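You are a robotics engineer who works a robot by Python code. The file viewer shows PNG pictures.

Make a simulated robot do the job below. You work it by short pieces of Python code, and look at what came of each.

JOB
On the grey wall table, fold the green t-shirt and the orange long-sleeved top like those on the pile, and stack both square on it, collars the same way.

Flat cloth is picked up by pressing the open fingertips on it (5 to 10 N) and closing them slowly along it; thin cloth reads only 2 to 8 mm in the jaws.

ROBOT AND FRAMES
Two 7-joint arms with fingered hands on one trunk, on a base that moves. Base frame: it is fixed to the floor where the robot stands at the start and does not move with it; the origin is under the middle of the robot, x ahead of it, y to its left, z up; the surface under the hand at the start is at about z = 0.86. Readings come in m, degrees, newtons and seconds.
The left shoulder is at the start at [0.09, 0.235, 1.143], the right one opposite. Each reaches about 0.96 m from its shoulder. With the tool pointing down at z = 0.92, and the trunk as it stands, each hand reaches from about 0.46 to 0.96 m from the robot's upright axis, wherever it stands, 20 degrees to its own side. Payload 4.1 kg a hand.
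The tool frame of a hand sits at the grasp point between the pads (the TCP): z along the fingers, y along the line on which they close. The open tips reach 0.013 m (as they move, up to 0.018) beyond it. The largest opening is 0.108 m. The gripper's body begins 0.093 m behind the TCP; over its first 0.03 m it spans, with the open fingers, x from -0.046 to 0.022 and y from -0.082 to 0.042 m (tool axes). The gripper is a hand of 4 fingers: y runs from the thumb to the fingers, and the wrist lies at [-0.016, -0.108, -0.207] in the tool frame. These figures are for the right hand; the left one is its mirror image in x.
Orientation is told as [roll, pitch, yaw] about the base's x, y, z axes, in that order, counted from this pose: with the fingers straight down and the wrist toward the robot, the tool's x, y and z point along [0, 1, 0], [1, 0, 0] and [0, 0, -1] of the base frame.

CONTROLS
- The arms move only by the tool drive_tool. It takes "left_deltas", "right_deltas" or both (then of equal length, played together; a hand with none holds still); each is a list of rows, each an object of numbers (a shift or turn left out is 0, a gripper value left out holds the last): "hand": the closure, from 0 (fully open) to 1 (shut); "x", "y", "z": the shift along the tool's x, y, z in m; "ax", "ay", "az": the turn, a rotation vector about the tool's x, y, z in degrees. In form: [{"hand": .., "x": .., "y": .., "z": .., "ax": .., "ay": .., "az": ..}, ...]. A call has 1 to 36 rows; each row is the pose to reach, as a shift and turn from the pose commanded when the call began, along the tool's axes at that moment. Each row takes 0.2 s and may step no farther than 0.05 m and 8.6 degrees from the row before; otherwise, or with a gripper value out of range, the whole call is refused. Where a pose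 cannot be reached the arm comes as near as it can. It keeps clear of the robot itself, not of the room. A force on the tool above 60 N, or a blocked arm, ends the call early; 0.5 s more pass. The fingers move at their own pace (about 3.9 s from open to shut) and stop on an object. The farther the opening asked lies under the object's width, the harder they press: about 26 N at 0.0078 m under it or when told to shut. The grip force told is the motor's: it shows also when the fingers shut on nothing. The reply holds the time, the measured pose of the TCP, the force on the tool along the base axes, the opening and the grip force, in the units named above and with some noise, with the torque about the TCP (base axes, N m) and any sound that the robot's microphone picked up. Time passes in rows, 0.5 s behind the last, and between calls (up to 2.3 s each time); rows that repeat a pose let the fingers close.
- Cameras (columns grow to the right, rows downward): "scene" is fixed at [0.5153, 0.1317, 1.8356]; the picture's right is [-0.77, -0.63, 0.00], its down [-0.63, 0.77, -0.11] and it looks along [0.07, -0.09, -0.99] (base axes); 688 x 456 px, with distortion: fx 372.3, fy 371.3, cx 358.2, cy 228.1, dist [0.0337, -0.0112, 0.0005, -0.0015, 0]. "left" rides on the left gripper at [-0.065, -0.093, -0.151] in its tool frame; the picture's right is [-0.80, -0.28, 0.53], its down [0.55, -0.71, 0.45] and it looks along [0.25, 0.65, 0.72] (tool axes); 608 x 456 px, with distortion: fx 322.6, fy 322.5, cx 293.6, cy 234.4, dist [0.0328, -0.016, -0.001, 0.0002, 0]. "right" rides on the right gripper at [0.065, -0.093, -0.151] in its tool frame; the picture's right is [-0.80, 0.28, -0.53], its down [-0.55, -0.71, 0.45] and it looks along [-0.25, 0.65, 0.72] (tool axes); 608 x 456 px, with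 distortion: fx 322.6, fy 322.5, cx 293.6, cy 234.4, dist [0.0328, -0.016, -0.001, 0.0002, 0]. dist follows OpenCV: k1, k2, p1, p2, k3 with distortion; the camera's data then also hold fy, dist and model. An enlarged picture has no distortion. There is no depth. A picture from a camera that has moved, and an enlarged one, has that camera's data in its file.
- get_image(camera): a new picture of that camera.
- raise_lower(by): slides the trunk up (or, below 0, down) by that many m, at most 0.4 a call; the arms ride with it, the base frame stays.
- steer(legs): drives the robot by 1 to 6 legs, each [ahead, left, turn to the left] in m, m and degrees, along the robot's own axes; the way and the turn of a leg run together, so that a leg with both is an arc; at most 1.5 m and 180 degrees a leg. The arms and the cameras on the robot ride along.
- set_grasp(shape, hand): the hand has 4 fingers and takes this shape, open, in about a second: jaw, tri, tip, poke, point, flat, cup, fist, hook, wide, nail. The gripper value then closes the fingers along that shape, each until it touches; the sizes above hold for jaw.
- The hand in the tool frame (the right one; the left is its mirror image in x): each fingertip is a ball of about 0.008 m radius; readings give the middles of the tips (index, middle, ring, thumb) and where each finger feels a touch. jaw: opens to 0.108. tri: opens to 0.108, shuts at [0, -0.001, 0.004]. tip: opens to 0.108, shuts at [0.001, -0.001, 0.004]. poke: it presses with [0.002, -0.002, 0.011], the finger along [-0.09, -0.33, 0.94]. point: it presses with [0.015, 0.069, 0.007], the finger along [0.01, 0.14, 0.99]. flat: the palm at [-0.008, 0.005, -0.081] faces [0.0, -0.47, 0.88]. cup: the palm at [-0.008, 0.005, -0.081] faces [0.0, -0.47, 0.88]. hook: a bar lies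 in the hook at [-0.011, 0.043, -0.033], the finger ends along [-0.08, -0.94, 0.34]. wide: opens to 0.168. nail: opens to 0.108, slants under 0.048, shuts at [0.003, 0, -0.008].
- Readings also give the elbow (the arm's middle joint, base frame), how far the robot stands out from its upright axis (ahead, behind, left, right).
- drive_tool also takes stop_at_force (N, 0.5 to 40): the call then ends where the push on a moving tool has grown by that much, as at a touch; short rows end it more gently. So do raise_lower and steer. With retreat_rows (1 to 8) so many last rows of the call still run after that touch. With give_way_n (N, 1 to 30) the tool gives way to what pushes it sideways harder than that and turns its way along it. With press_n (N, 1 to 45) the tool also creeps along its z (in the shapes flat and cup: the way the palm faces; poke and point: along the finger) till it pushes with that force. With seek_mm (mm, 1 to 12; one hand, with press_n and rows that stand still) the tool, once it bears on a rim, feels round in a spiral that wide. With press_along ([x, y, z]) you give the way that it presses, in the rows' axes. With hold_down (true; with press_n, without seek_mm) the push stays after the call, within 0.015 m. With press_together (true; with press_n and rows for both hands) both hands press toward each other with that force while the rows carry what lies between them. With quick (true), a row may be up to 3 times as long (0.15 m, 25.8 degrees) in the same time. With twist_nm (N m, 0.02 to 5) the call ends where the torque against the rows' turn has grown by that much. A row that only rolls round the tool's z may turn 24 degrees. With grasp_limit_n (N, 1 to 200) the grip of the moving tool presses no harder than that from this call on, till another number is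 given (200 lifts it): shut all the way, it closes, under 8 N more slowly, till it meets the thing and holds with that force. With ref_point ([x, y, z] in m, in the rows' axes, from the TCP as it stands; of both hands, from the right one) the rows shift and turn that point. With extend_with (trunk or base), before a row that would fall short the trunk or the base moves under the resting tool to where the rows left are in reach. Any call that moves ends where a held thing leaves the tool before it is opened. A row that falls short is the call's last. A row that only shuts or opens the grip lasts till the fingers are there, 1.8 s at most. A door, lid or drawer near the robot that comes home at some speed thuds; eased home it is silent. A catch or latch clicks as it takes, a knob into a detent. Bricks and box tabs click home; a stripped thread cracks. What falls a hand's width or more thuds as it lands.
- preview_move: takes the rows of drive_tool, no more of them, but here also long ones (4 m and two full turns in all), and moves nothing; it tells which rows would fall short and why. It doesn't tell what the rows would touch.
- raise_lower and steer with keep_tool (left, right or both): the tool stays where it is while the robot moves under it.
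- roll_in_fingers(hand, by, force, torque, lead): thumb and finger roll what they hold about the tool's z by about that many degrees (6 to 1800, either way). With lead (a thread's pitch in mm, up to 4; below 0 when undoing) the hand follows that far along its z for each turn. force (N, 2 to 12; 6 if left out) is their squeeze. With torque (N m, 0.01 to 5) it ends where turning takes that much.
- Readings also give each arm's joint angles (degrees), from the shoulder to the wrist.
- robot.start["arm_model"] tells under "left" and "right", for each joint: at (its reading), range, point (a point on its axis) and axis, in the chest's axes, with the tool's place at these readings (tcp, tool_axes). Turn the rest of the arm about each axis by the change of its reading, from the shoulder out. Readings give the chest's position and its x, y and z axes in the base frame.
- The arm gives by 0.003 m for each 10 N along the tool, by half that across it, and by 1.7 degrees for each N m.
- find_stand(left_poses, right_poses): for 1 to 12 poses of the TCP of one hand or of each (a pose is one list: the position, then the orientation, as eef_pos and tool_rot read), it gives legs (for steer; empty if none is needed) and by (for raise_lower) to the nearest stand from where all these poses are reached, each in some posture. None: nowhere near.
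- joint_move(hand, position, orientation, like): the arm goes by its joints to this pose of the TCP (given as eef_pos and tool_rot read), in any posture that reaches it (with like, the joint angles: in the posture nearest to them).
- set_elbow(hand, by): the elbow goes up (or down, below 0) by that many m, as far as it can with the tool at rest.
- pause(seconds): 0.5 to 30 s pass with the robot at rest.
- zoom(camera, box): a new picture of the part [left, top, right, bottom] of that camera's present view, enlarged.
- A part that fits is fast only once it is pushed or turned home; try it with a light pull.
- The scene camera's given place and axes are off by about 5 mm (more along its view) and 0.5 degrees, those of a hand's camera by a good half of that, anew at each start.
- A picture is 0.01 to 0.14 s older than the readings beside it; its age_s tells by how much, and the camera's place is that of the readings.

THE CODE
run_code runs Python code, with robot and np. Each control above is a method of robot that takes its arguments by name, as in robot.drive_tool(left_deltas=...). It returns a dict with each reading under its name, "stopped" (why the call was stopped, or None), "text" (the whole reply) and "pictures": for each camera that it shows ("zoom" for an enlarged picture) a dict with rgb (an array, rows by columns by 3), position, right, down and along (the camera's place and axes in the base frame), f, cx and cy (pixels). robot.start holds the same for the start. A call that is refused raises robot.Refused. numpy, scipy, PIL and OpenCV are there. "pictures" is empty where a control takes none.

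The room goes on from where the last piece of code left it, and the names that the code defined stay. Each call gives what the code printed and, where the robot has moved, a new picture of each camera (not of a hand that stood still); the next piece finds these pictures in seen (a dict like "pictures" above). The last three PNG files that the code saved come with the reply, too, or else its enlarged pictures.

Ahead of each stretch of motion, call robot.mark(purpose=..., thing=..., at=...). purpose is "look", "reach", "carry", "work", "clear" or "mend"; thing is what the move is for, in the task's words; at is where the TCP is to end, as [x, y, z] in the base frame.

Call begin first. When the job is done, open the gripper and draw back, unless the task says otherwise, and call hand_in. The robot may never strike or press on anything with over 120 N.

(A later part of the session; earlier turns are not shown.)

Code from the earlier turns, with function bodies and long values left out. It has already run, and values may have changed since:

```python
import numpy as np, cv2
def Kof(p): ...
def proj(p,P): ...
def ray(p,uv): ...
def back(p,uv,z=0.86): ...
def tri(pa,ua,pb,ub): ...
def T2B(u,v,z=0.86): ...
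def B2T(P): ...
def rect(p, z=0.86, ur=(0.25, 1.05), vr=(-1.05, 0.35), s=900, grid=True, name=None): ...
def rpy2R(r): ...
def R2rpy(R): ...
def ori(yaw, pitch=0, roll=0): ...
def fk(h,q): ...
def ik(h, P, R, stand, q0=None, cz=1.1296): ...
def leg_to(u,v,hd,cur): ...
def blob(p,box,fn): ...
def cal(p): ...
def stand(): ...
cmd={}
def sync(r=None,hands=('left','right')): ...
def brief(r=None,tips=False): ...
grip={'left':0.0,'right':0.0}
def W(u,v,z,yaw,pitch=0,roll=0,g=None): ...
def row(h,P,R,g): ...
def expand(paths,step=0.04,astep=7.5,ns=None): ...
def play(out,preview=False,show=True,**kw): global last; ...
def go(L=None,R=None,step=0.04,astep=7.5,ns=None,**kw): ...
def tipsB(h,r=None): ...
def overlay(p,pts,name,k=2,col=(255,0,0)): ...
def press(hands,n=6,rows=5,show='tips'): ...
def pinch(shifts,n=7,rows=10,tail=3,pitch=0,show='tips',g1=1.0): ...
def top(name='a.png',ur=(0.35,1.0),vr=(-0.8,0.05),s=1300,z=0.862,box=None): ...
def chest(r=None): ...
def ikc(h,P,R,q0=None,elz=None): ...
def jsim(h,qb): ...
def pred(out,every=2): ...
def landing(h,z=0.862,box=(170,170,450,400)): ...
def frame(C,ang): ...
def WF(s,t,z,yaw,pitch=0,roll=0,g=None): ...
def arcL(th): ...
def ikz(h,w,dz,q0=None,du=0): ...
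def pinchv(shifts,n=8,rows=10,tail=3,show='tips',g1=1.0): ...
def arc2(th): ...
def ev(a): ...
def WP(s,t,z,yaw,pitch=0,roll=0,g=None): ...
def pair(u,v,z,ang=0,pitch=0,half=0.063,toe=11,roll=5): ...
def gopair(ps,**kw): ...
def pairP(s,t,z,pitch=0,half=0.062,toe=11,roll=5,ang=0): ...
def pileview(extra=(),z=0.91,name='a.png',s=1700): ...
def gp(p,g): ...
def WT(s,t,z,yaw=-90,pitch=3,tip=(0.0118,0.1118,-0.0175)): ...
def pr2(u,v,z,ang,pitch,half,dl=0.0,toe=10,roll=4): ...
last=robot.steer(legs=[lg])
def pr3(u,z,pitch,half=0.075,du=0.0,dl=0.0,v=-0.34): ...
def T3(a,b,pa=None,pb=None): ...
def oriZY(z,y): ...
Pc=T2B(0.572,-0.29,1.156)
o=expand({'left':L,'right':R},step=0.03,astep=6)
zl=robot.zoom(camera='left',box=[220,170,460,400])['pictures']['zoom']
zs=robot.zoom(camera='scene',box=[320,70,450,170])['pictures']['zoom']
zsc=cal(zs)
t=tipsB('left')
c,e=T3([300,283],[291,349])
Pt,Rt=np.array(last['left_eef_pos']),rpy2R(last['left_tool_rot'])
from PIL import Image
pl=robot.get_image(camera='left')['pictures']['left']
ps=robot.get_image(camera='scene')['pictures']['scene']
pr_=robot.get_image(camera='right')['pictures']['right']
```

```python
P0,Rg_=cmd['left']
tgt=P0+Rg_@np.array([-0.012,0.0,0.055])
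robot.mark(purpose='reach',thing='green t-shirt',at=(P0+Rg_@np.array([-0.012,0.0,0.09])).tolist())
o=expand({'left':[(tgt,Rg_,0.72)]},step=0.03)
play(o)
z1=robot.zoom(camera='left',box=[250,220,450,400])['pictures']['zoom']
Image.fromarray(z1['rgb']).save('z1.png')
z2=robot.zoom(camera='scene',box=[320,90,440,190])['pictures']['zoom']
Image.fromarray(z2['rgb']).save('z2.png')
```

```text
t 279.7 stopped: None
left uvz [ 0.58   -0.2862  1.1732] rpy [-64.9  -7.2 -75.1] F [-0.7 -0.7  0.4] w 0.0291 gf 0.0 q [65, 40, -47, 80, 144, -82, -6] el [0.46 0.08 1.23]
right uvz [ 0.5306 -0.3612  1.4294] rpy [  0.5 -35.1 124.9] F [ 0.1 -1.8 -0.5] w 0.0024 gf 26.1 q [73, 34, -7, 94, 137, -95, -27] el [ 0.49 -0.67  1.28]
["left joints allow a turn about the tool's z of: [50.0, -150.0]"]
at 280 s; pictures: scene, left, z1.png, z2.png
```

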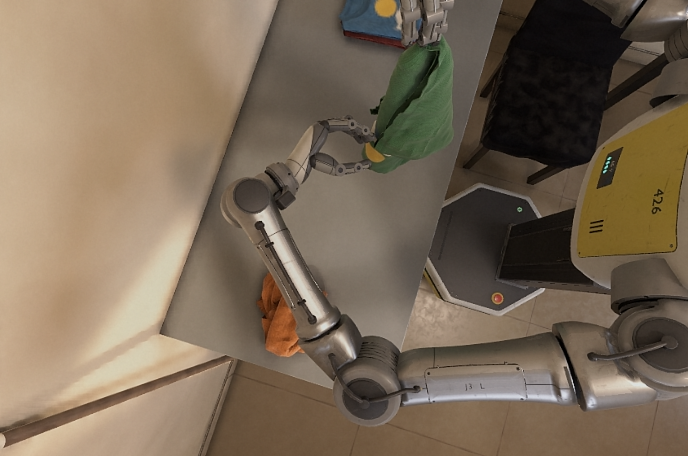

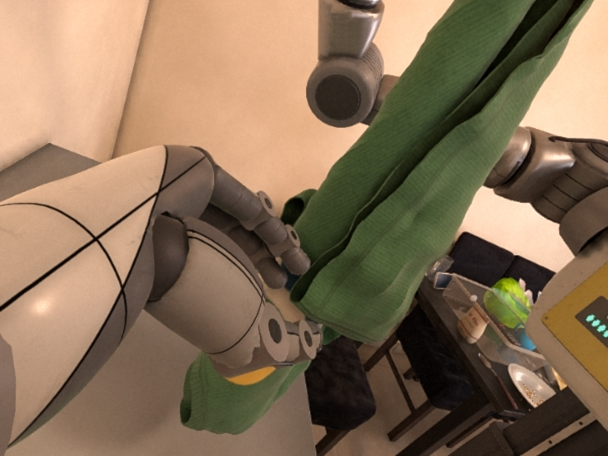

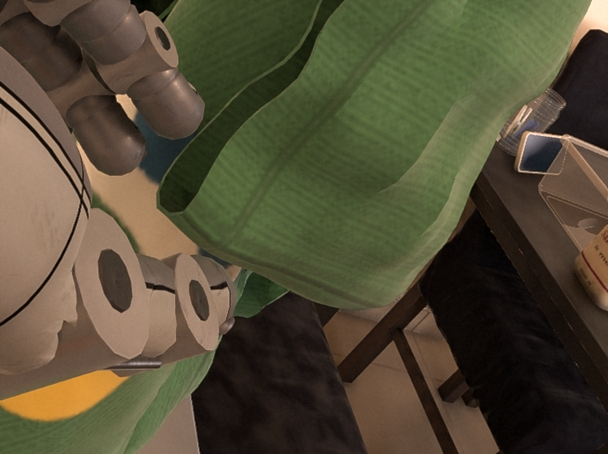

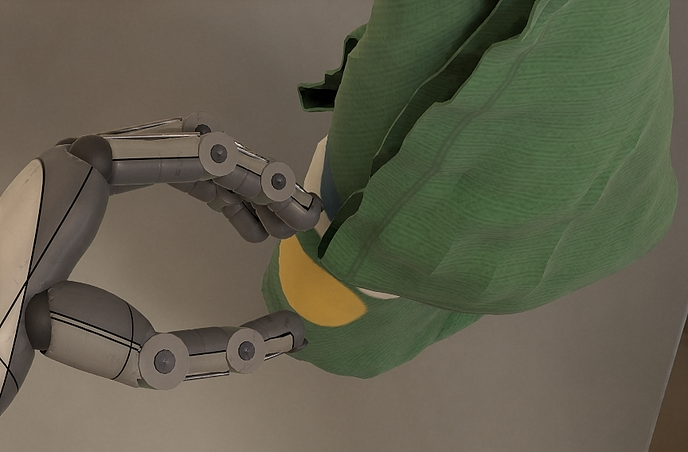

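```python
Pl,Rl=np.array(last['left_eef_pos']),rpy2R(last['left_tool_rot'])
tips=np.array([Pl+Rl@np.array(t) for t in last['left_fingertips']])
z2c=cal(z2)
print(proj(z1,tips).round(0)); print(proj(z2c,tips).round(0))
def curve(pts,n=60):
    pts=np.array(pts,float);d=np.r_[0,np.cumsum(np.linalg.norm(np.diff(pts,axis=0),axis=1))];t=np.linspace(0,d[-1],n)
    return np.stack([np.interp(t,d,pts[:,0]),np.interp(t,d,pts[:,1])],1)
def tri2(pa,a,pb,b):
    ra=ray(pa,[a])[0];rb=ray(pb,[b])[0];oa=np.array(pa['position']);ob=np.array(pb['position'])
    t=np.linalg.lstsq(np.stack([ra,-rb],1),ob-oa,rcond=None)[0]
    A=oa+ra*t[0];B=ob+rb*t[1];return (A+B)/2,np.linalg.norm(A-B)
off=np.array([303,212])-proj(z2c,tips)[0]
print(off)
for nm,c1,c2 in [('front',[(160,195),(185,145),(225,105),(290,55)],[(318,252),(335,215),(355,190),(378,150),(410,105)]),('back',[(185,212),(225,150),(260,115),(305,60)],[(322,258),(345,228),(368,180),(400,150),(450,100)])]:
    C=curve(c2,200)-off
    for a in c1:
        res=[tri2(z1,a,z2c,b) for b in C];i=int(np.argmin([r[1] for r in res]))
        print(nm,a,(C[i]+off).round(0),(Rl.T@(res[i][0]-Pl)).round(4),round(res[i][1],4))
```

```text
[[182. 112.]
 [121. 148.]
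 [ 57. 178.]
 [209. 305.]]
[[311. 199.]
 [290. 207.]
 [263. 213.]
 [294. 319.]]
[-8.22456352 13.03920106]
front (160, 195) [325. 237.] [0.0132 0.02   0.0262] 0.0001
front (185, 145) [340. 209.] [0.0015 0.0296 0.0267] 0.0
front (225, 105) [349. 197.] [-0.0149  0.0302  0.0221] 0.0
front (290, 55) [348. 199.] [-0.0388  0.0225  0.0086] 0.0
back (185, 212) [322. 258.] [0.0062 0.0091 0.0217] 0.0006
back (225, 150) [345. 228.] [-0.0096  0.0191  0.0234] 0.0001
back (260, 115) [349. 220.] [-0.0235  0.0186  0.0175] 0.0
back (305, 60) [357. 202.] [-0.0409  0.0211  0.0117] 0.0001
at 280 s; pictures: none, as the robot has not moved
```

```python
off1=np.array([172,105])-proj(z1,tips)[0]
print(off1)
for nm,c1,c2 in [('front',[(160,195),(170,168),(185,145),(225,105)],[(318,252),(335,215),(355,190),(378,150),(410,105)]),('back',[(185,212),(205,180),(225,150),(260,115)],[(322,258),(345,228),(368,180),(400,150),(450,100)]),('seam',[(172,214),(205,248),(250,272),(290,292),(340,306)],[(320,258),(345,283),(390,298),(450,315),(500,315),(560,300),(620,265)]),('stitch',[(228,247),(275,180),(330,120)],[(365,278),(400,220),(450,170),(505,120)])]:
    C=curve(c2,300)-off
    for a in c1:
        res=[tri2(z1,np.array(a)-off1,z2c,b) for b in C];i=int(np.argmin([r[1] for r in res]))
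        print(nm,a,(C[i]+off).round(0),(Rl.T@(res[i][0]-Pl)).round(4),round(res[i][1],4))
z3=robot.zoom(camera='left',box=[260,190,380,330])['pictures']['zoom']
Image.fromarray(z3['rgb']).resize((z3['rgb'].shape[1]*2,z3['rgb'].shape[0]*2),Image.LANCZOS).save('z1.png')
```

```text
[-9.50026097 -6.56165003]
front (160, 195) [320. 248.] [0.0093 0.014  0.022 ] 0.0
front (170, 168) [327. 232.] [0.0043 0.0197 0.0225] 0.0
front (185, 145) [331. 223.] [-0.0026  0.0221  0.0207] 0.0
front (225, 105) [335. 215.] [-0.0189  0.021   0.0137] 0.0
back (185, 212) [322. 258.] [0.0047 0.0076 0.0217] 0.0033
back (205, 180) [323. 257.] [-0.006   0.0069  0.0156] 0.0
back (225, 150) [335. 242.] [-0.0133  0.0119  0.0169] 0.0
back (260, 115) [342. 232.] [-0.0261  0.0127  0.0132] 0.0
seam (172, 214) [324. 262.] [0.0087 0.0085 0.0238] 0.0001
seam (205, 248) [346. 283.] [0.0073 0.0006 0.0336] 0.0
seam (250, 272) [385. 296.] [ 0.0043 -0.0034  0.051 ] 0.0
seam (290, 292) [424. 308.] [ 0.0015 -0.0067  0.0684] 0.0
seam (340, 306) [481. 315.] [-0.0035 -0.0079  0.0936] 0.0
stitch (228, 247) [365. 278.] [0.0043 0.0024 0.0415] 0.0017
stitch (275, 180) [378. 256.] [-0.0169  0.0077  0.0352] 0.0
stitch (330, 120) [389. 238.] [-0.038   0.0102  0.0281] 0.0
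at 280 s; pictures: z1.png
```

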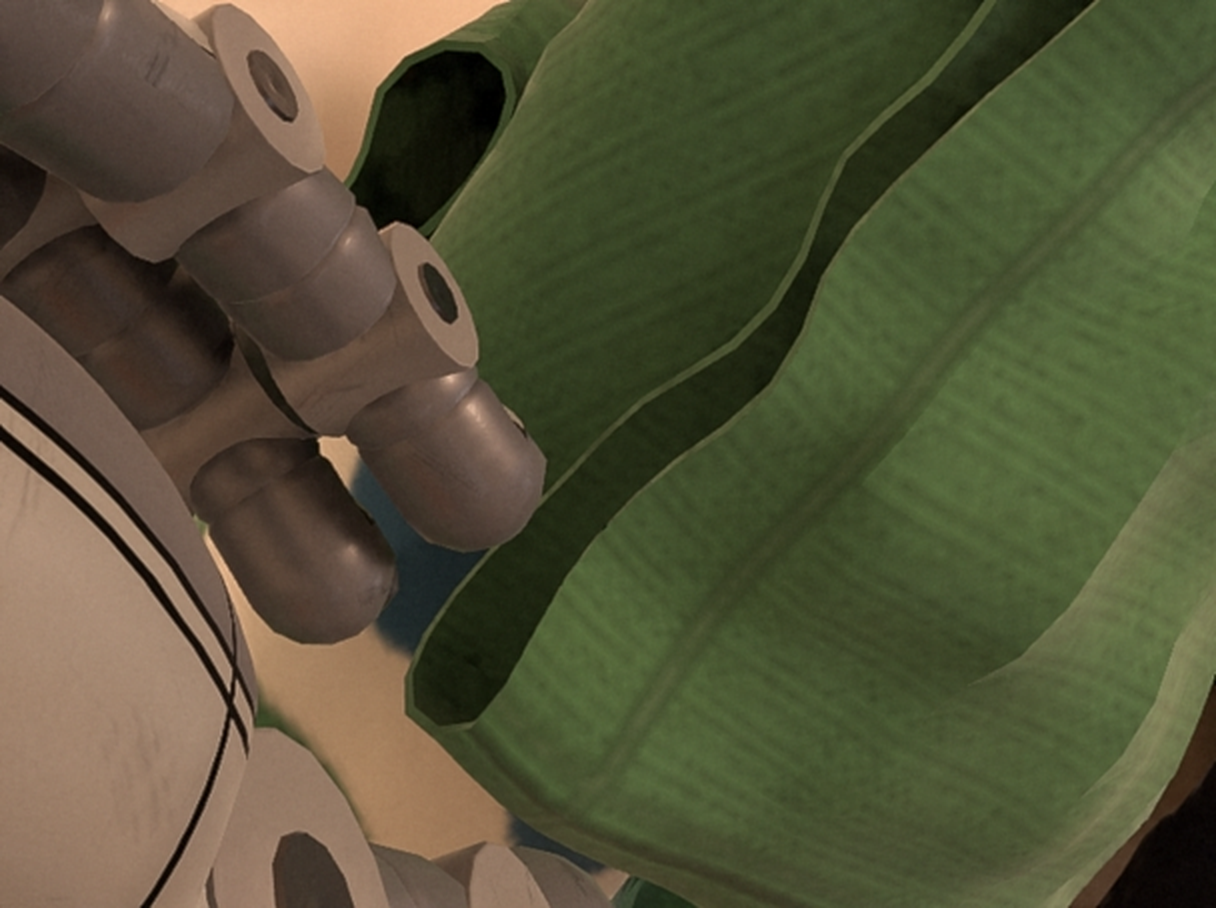

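```python
P0,Rg_=cmd['left']
a=P0+Rg_@np.array([-0.003,0.013,0.006]); b=P0+Rg_@np.array([-0.006,0.012,0.024]); c=P0+Rg_@np.array([-0.007,0.008,0.040])
o={'left':[(a,Rg_,0.72),(b,Rg_,0.72),(c,Rg_,0.72),(c,Rg_,0.82),(c,Rg_,0.92),(c,Rg_,1.0),(c,Rg_,1.0),(c,Rg_,1.0),(c,Rg_,1.0)]}
robot.mark(purpose='reach',thing='green t-shirt',at=c.tolist())
play(o,show='tips')
z1=robot.zoom(camera='left',box=[230,200,430,400])['pictures']['zoom']
Image.fromarray(z1['rgb']).resize((z1['rgb'].shape[1]*2,z1['rgb'].shape[0]*2),Image.LANCZOS).save('z1.png')
z2=robot.zoom(camera='scene',box=[340,80,460,180])['pictures']['zoom']
Image.fromarray(z2['rgb']).save('z2.png')
```

```text
t 282.9 stopped: stopped in row 9 (left hand): the held thing left the tool; the commanded pose is now the measured one
left uvz [ 0.5445 -0.305   1.1636] rpy [-64.9  -7.2 -75.1] F [0.1 0.9 0.4] w 0.0043 gf 0.0 q [63, 42, -49, 89, 144, -75, -4] el [0.45 0.09 1.22]
   tips [[-0.0099, 0.0089, 0.004], [0.0105, 0.0064, 0.0019], [0.0269, 0.006, 0.0001], [-0.0017, -0.0021, -0.0001]] {}
right uvz [ 0.53   -0.361   1.4299] rpy [  0.5 -35.  124.9] F [ 0.2 -1.7 -0.4] w 0.0024 gf 26.3 q [73, 34, -7, 94, 137, -95, -27] el [ 0.49 -0.67  1.28]
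   tips [[0.0028, 0.0111, 0.0043], [-0.0098, 0.0071, 0.0043], [-0.0273, 0.0044, 0.0], [0.0021, -0.0002, 0.0003]] {}
["left joints allow a turn about the tool's z of: [60.0, -160.0]", 'stopped in row 9 (left hand): the held thing left the tool; the commanded pose is now the measured one']
at 284 s; pictures: scene, left, z1.png, z2.png
```

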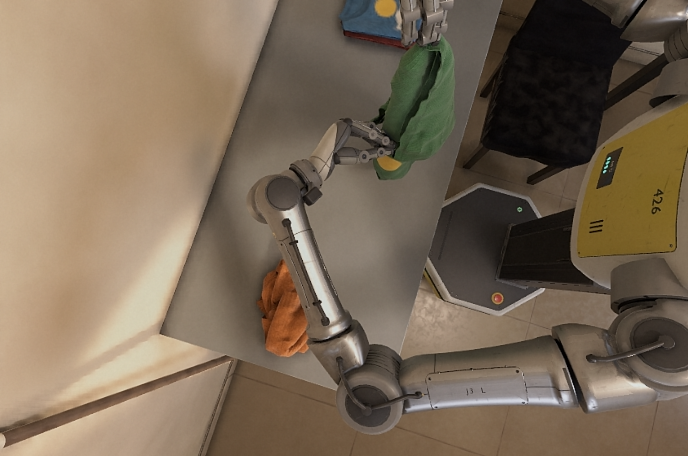

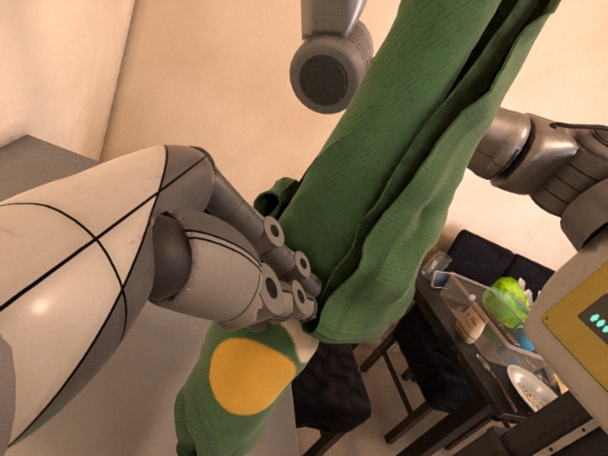

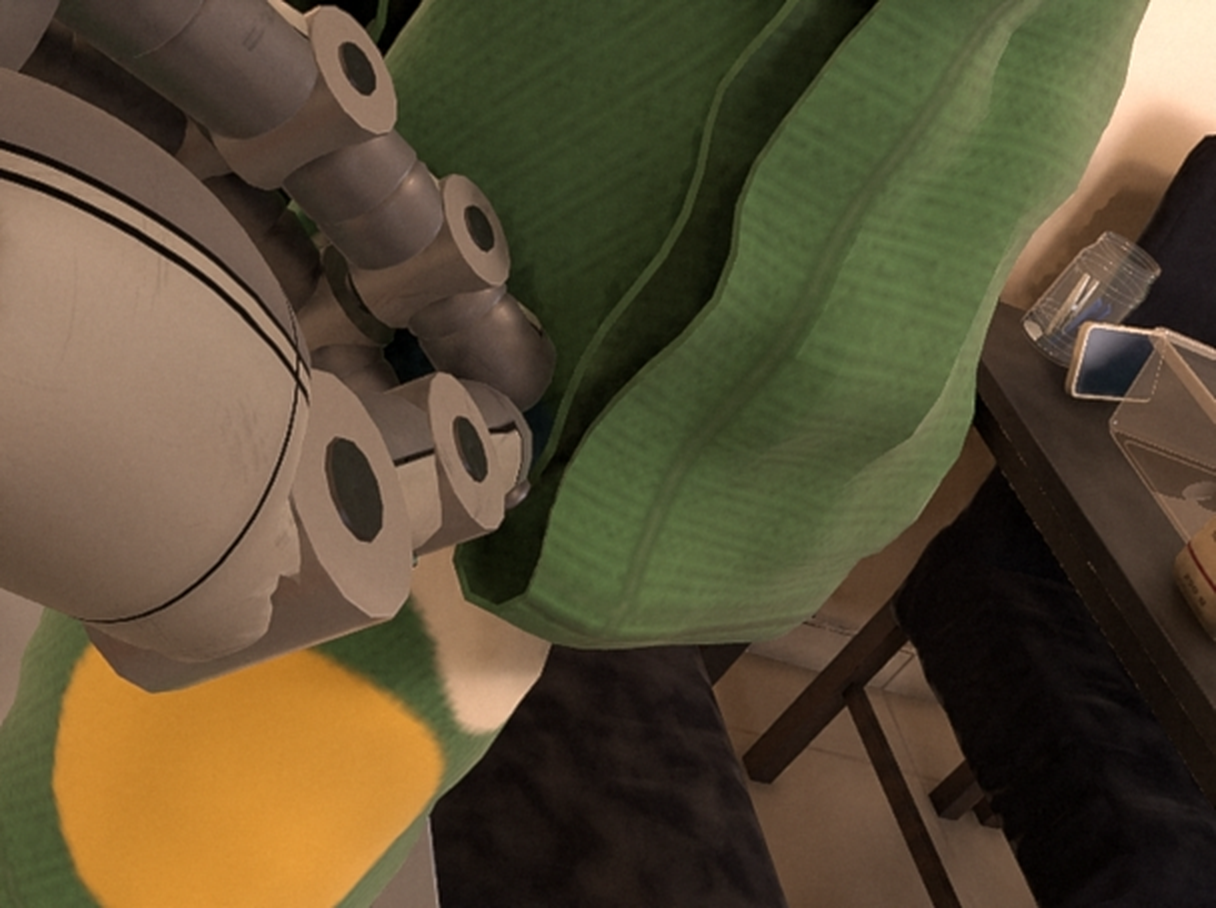

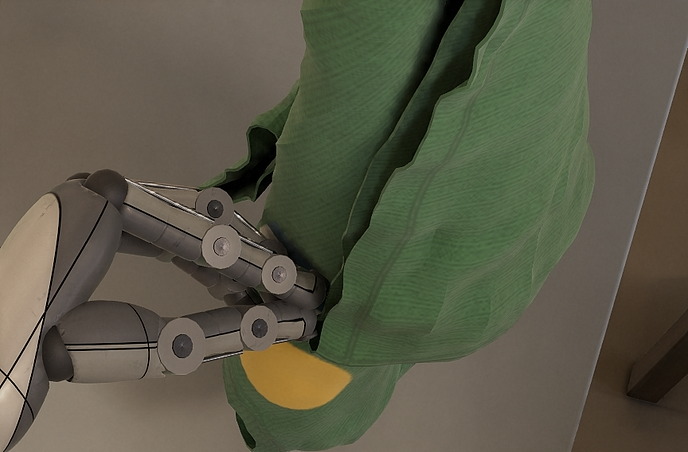

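```python
z2=robot.zoom(camera='scene',box=[355,100,445,185])['pictures']['zoom']
Image.fromarray(z2['rgb']).resize((z2['rgb'].shape[1]*2,z2['rgb'].shape[0]*2),Image.LANCZOS).save('z2.png')
z1=robot.zoom(camera='left',box=[160,150,460,456])['pictures']['zoom']
g=(z1['rgb'].astype(float)/255)**0.7
Image.fromarray((g*255).astype(np.uint8)).resize((z1['rgb'].shape[1]*2,z1['rgb'].shape[0]*2),Image.LANCZOS).save('z1.png')
print(z2['rgb'].shape,z1['rgb'].shape)
```

```text
(452, 688, 3) (454, 608, 3)
at 285 s; pictures: z2.png, z1.png
```

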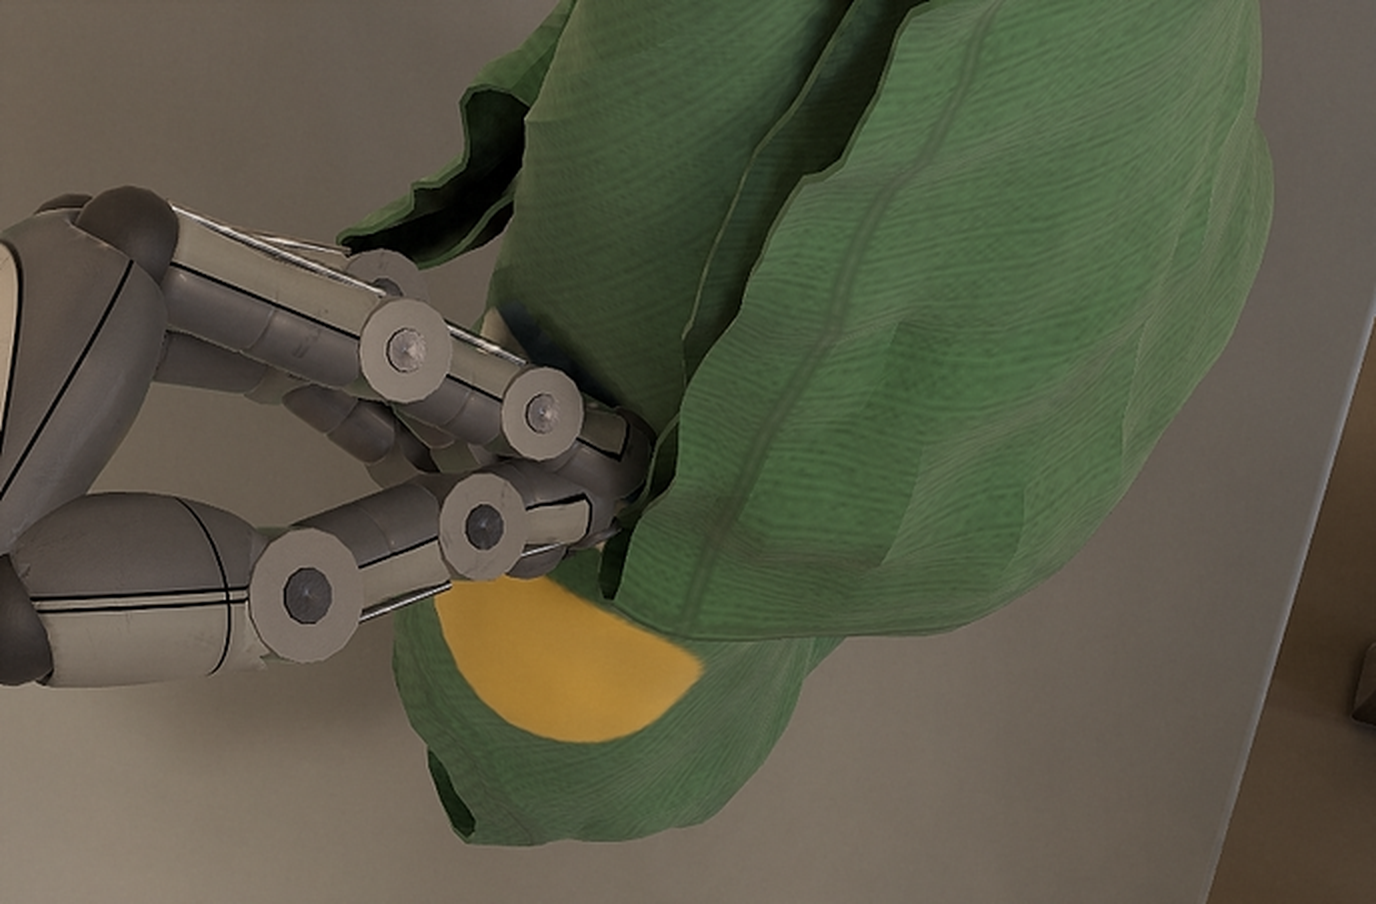

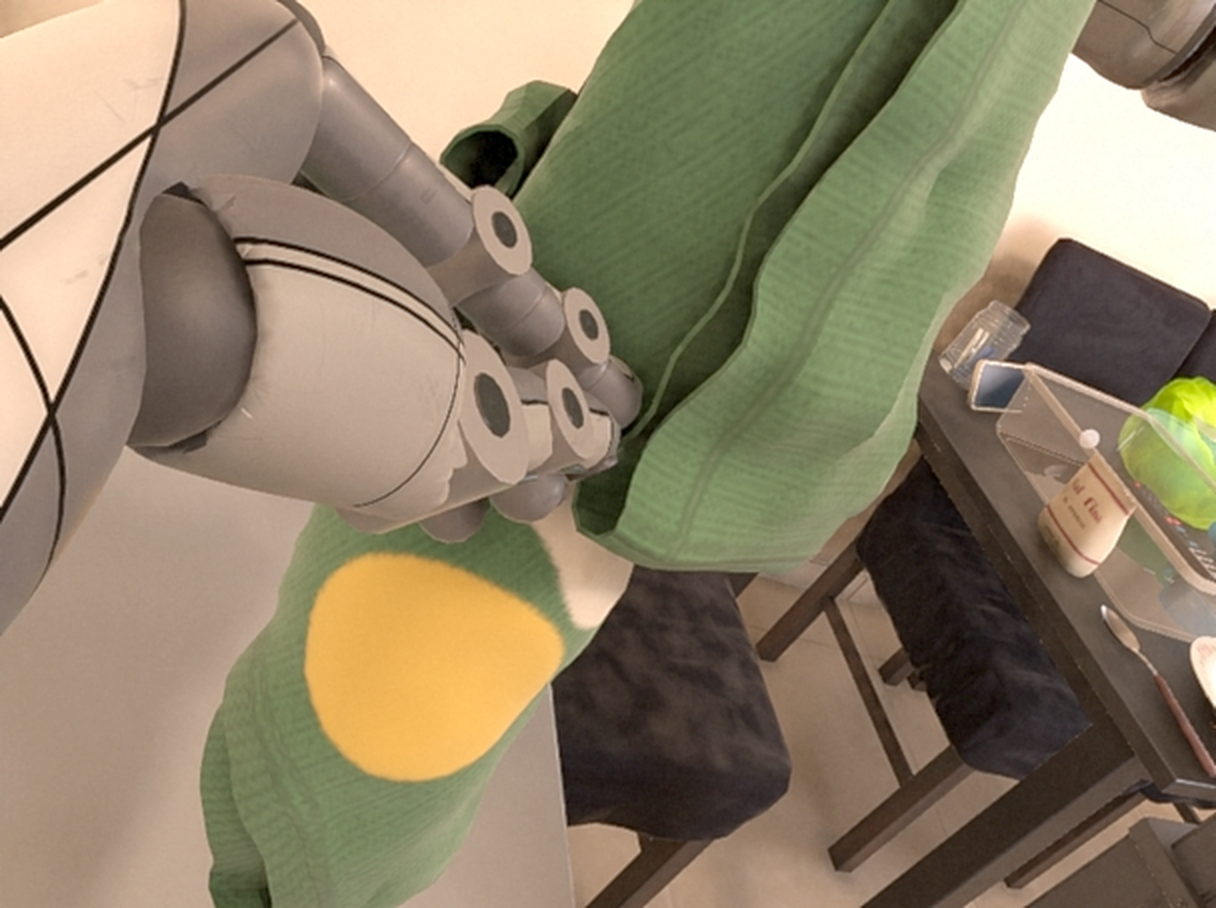

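```python
sync(hands=('left',))
P0,Rg_=cmd['left']
a=P0+Rg_@np.array([0.002,0.003,0.0])
robot.mark(purpose='mend',thing='green t-shirt',at=a.tolist())
o={'left':[(a,Rg_,0.88),(a,Rg_,0.78),(a,Rg_,0.68),(a,Rg_,0.66),(a,Rg_,0.66),(a,Rg_,0.66)]}
play(o,show='tips')
def lookL(b1=[230,200,430,400],b2=[345,90,445,180]):
    global z1,z2
    z1=robot.zoom(camera='left',box=b1)['pictures']['zoom']
    Image.fromarray(z1['rgb']).resize((z1['rgb'].shape[1]*2,z1['rgb'].shape[0]*2),Image.LANCZOS).save('z1.png')
    z2=robot.zoom(camera='scene',box=b2)['pictures']['zoom']
    Image.fromarray(z2['rgb']).resize((z2['rgb'].shape[1]*2,z2['rgb'].shape[0]*2),Image.LANCZOS).save('z2.png')
lookL()
```

```text
t 287.6 stopped: None
left uvz [ 0.5462 -0.3082  1.1623] rpy [-64.9  -7.2 -75.1] F [0.  1.6 1.3] w 0.0354 gf 0.1 q [63, 41, -49, 89, 144, -75, -4] el [0.45 0.09 1.22]
   tips [[-0.0087, 0.0259, 0.0047], [0.0101, 0.0258, 0.0037], [0.0273, 0.0263, 0.0], [0.0007, -0.0261, 0.0028]] {}
right uvz [ 0.53   -0.361   1.4299] rpy [  0.5 -35.  124.9] F [ 0.3 -1.7 -0.7] w 0.0024 gf 25.7 q [73, 34, -7, 94, 137, -95, -27] el [ 0.49 -0.67  1.28]
   tips [[0.0028, 0.0111, 0.0043], [-0.0098, 0.0071, 0.0043], [-0.0273, 0.0044, 0.0], [0.0021, -0.0002, 0.0003]] {}
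["left joints allow a turn about the tool's z of: [60.0, -160.0]"]
at 288 s; pictures: scene, left, z1.png, z2.png
```

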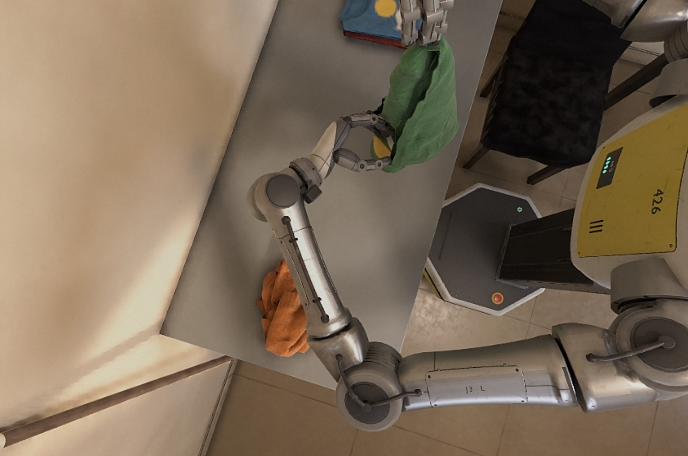

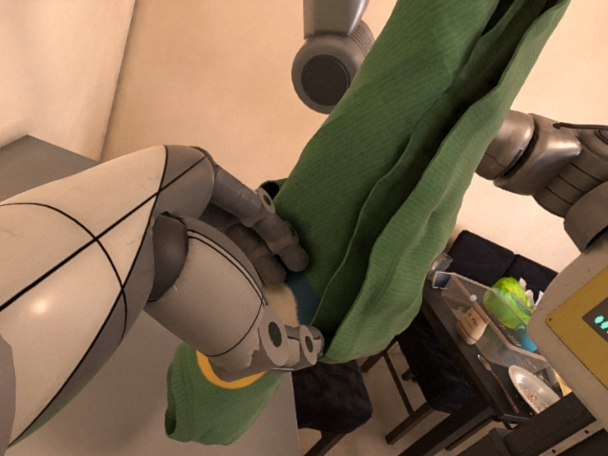

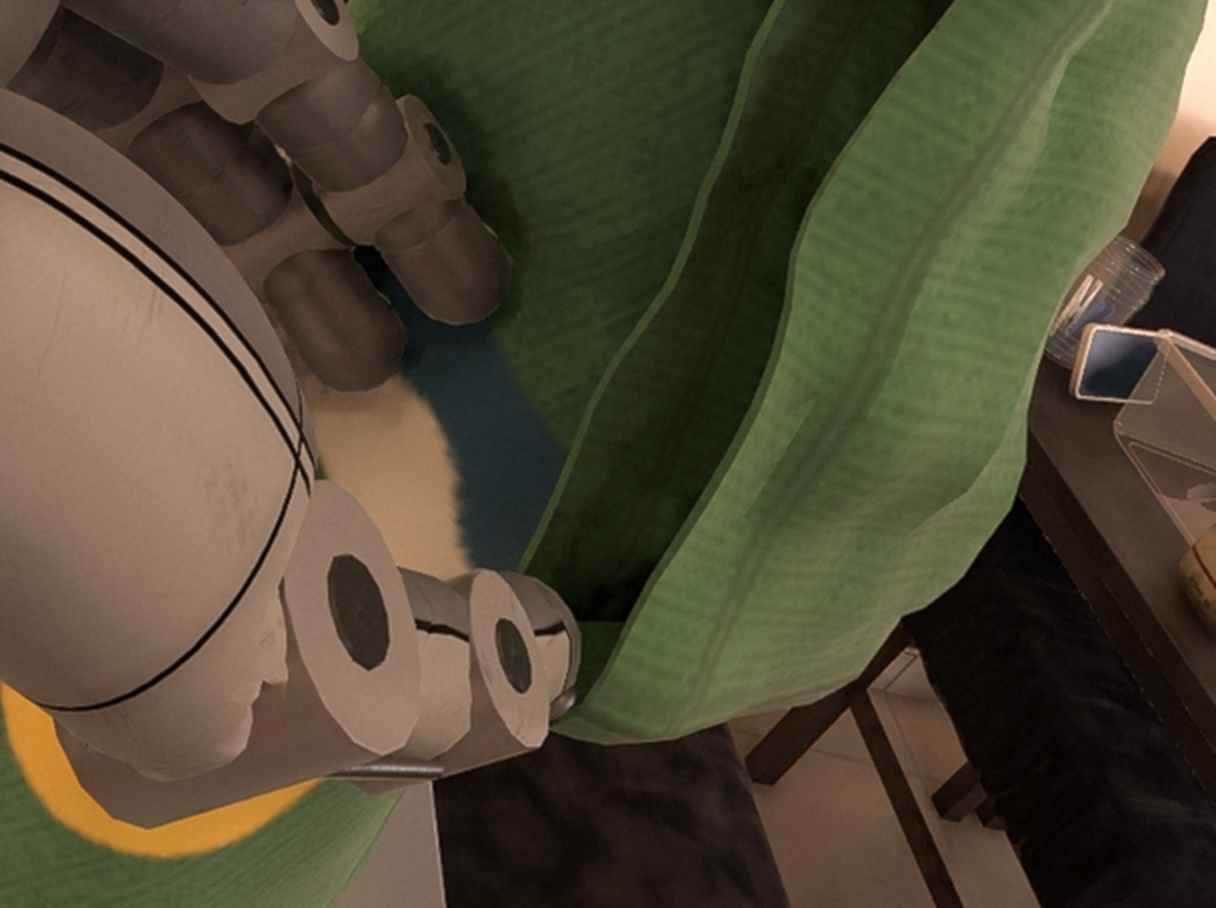

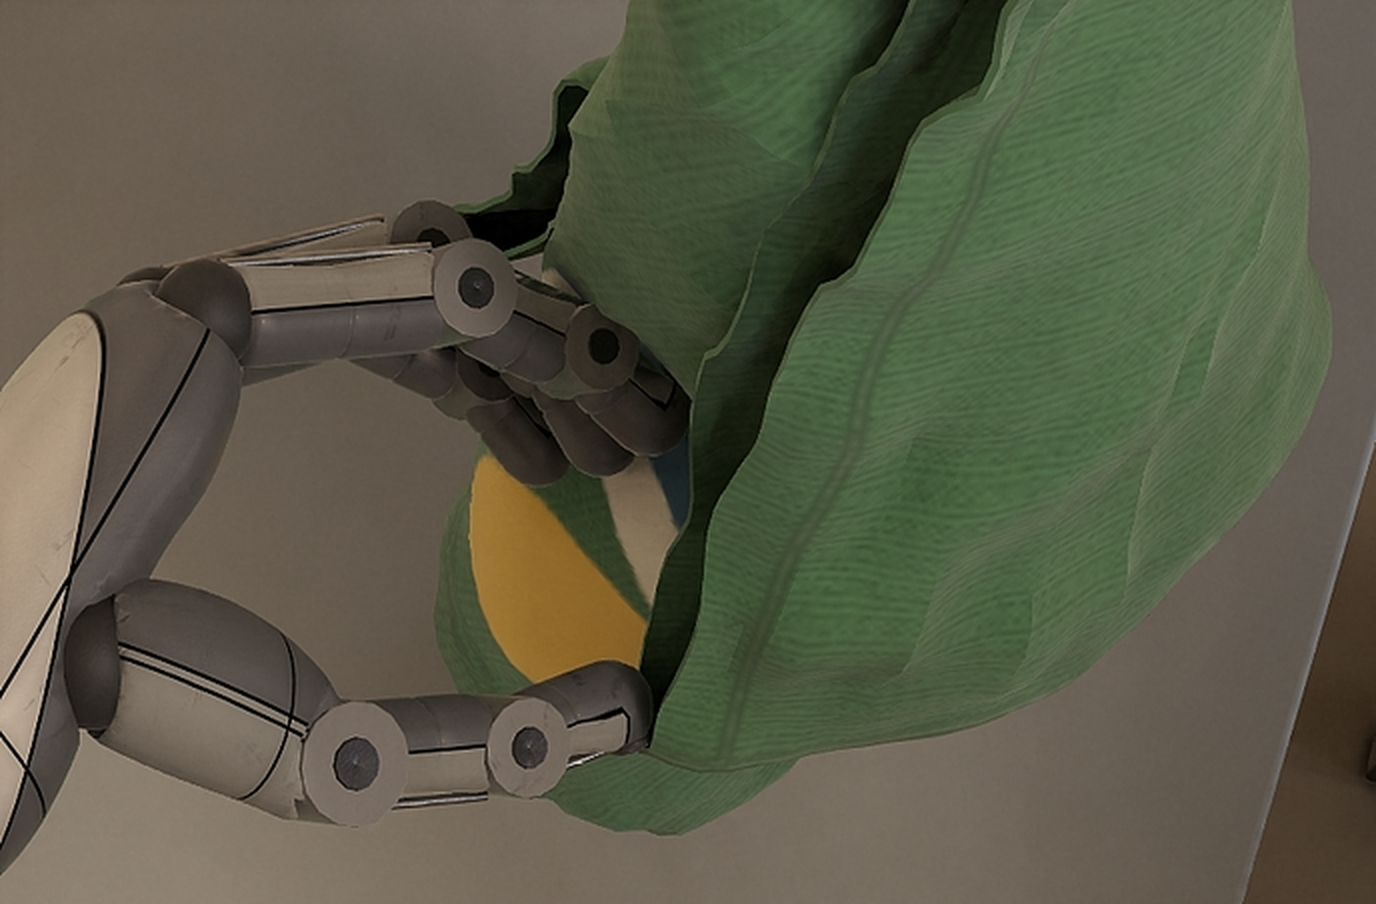

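```python
P0,Rg_=cmd['left']
a=P0+np.array([0,0,-0.022])
robot.mark(purpose='mend',thing='green t-shirt',at=a.tolist())
o=expand({'left':[(a,Rg_,0.62)]},step=0.008)
o['left']+= [o['left'][-1]]*3
play(o,show='tips')
lookL()
```

```text
t 289.3 stopped: None
left uvz [ 0.5459 -0.3078  1.14  ] rpy [-64.9  -7.2 -75.1] F [0.5 1.2 0.9] w 0.0401 gf 0.1 q [62, 40, -50, 88, 142, -76, -6] el [0.45 0.09 1.21]
   tips [[-0.0089, 0.0286, 0.0043], [0.0094, 0.0279, 0.0052], [0.0284, 0.0292, -0.0005], [0.0015, -0.0286, 0.0026]] {}
right uvz [ 0.5301 -0.3611  1.4298] rpy [  0.5 -35.  124.9] F [ 0.2 -1.7 -0.7] w 0.0024 gf 25.5 q [73, 34, -7, 94, 137, -95, -27] el [ 0.49 -0.67  1.28]
   tips [[0.0028, 0.0111, 0.0043], [-0.0098, 0.0071, 0.0043], [-0.0273, 0.0044, 0.0], [0.0021, -0.0002, 0.0003]] {}
["left joints allow a turn about the tool's z of: [60.0, -160.0]"]
at 290 s; pictures: scene, left, z1.png, z2.png
```

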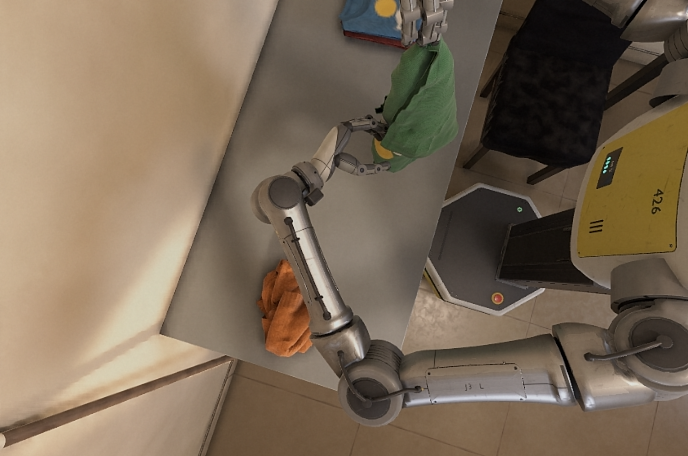

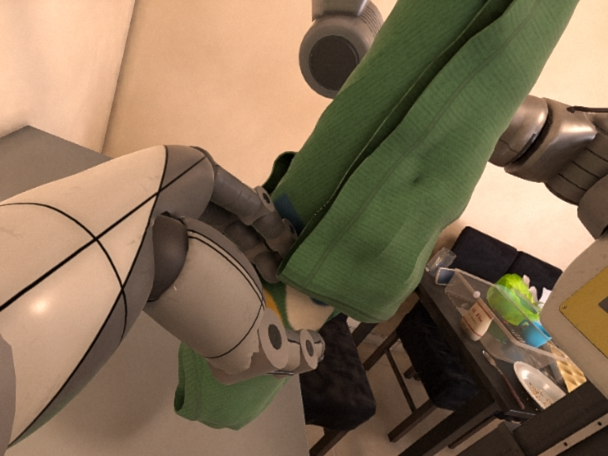

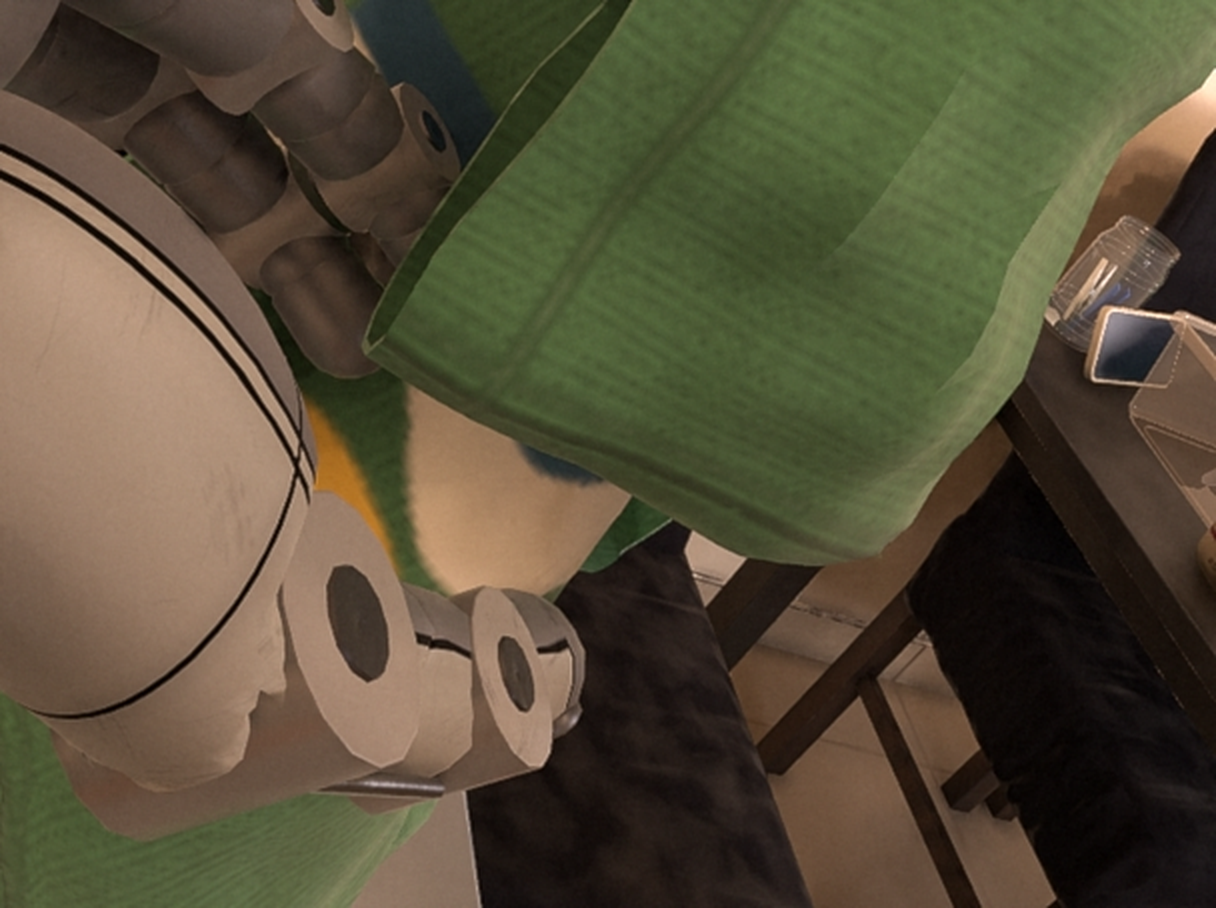

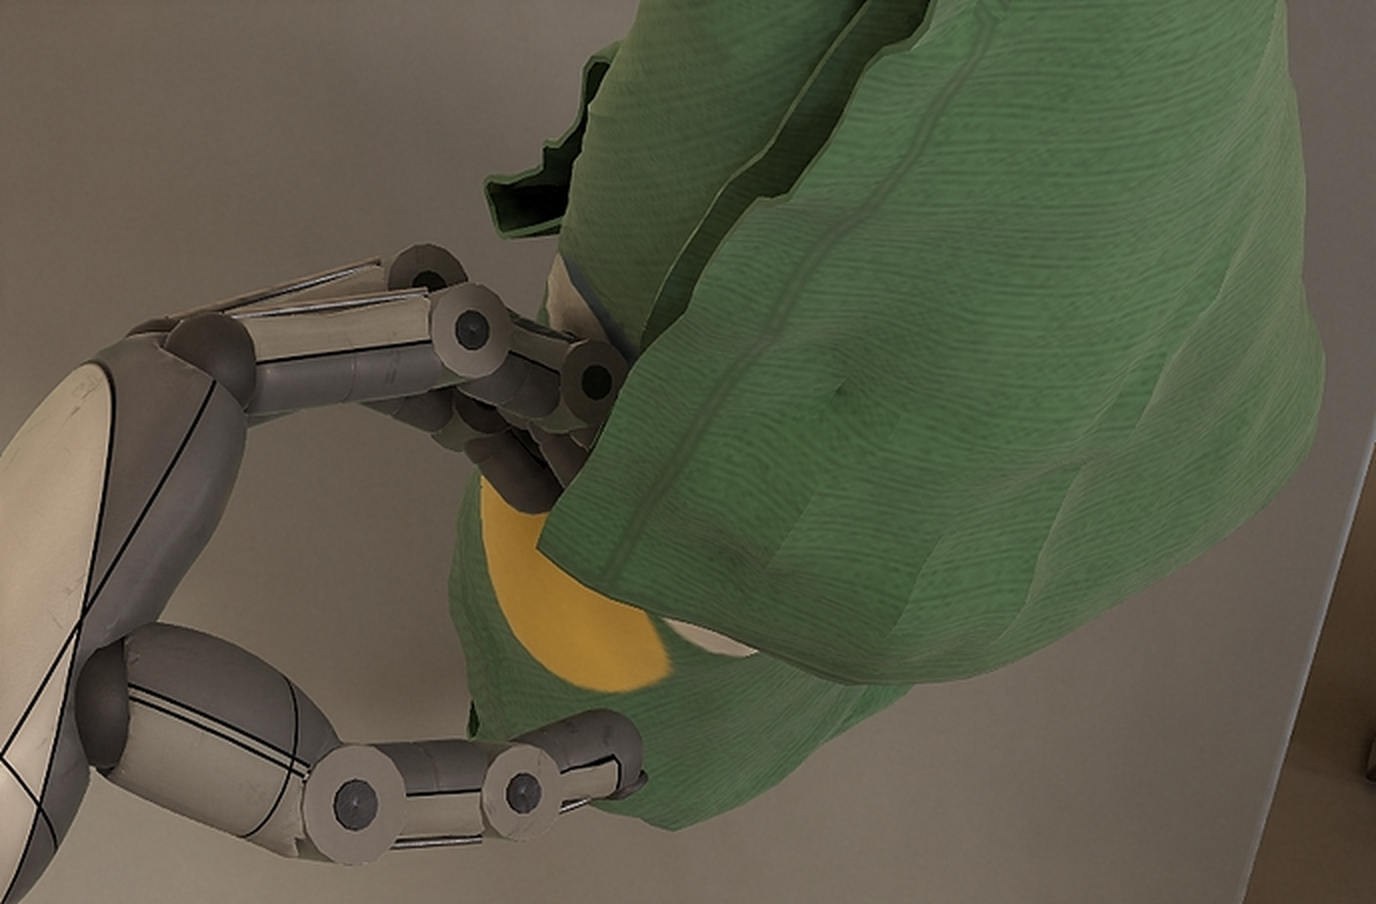

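```python
Pl,Rl=np.array(last['left_eef_pos']),rpy2R(last['left_tool_rot'])
tips=np.array([Pl+Rl@np.array(t) for t in last['left_fingertips']])
z2c=cal(z2)
print(proj(z1,tips).round(0)*2); print(proj(z2c,tips).round(0)*2)
o1=np.array([-9.5,-6.5]);o2=np.array([-8.2,13.0])*z2['f']/(372.3*452/100/1.0)*0+np.array([-8.2,13.0])
for a,b in [((365,350),(538,548)),((492,400),(607,590)),((830,255),(840,385))]:
    Pq,e=tri2(z1,np.array(a)/2-o1,z2c,np.array(b)/2-o2);print((Rl.T@(Pq-Pl)).round(4),round(e,4),B2T(Pq).round(3))
```

```text
[[464. 262.]
 [366. 336.]
 [236. 384.]
 [528. 678.]]
[[664. 422.]
 [620. 446.]
 [548. 454.]
 [618. 730.]]
[-0.0008  0.0086 -0.0136] 0.0007 [[ 0.559 -0.312  1.148]]
[-0.01   -0.0001 -0.0032] 0.0016 [[ 0.544 -0.307  1.15 ]]
[-0.0507  0.023   0.0268] 0.0245 [[ 0.506 -0.337  1.177]]
at 290 s; pictures: none, as the robot has not moved
```

```python
P0,Rg_=cmd['left']
def tp(x,y,z): return P0+Rg_@np.array([x,y,z])
rows=[(tp(-0.008,0.001,-0.001),Rg_,0.62),(tp(-0.016,0.002,-0.002),Rg_,0.64),(tp(-0.023,0.004,-0.003),Rg_,0.68)]
for i in range(1,9):
    rows.append((tp(-0.023,0.004+0.011*i/8,-0.003),Rg_,0.68+0.32*i/8))
rows+=[rows[-1]]*3
robot.mark(purpose='reach',thing='green t-shirt',at=rows[-1][0].tolist())
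play({'left':rows},show='tips')
lookL()
```

```text
t 293.3 stopped: None
left uvz [ 0.5424 -0.3213  1.1636] rpy [-64.9  -7.2 -75.1] F [-1.   0.4 -0.5] w 0.0 gf 26.7 q [63, 40, -49, 90, 142, -74, -3] el [0.45 0.08 1.22]
   tips [[-0.0101, 0.0061, 0.0047], [0.0106, 0.0035, 0.0038], [0.0265, 0.0002, 0.001], [-0.0006, -0.0078, 0.0041]] {}
right uvz [ 0.5301 -0.3611  1.4298] rpy [  0.5 -35.  124.9] F [ 0.3 -1.7 -0.8] w 0.0024 gf 26.4 q [73, 34, -7, 94, 137, -95, -27] el [ 0.49 -0.67  1.28]
   tips [[0.0028, 0.0111, 0.0043], [-0.0098, 0.0071, 0.0043], [-0.0273, 0.0044, 0.0], [0.0021, -0.0002, 0.0003]] {}
["left joints allow a turn about the tool's z of: [60.0, -160.0]"]
at 294 s; pictures: scene, left, z1.png, z2.png
```

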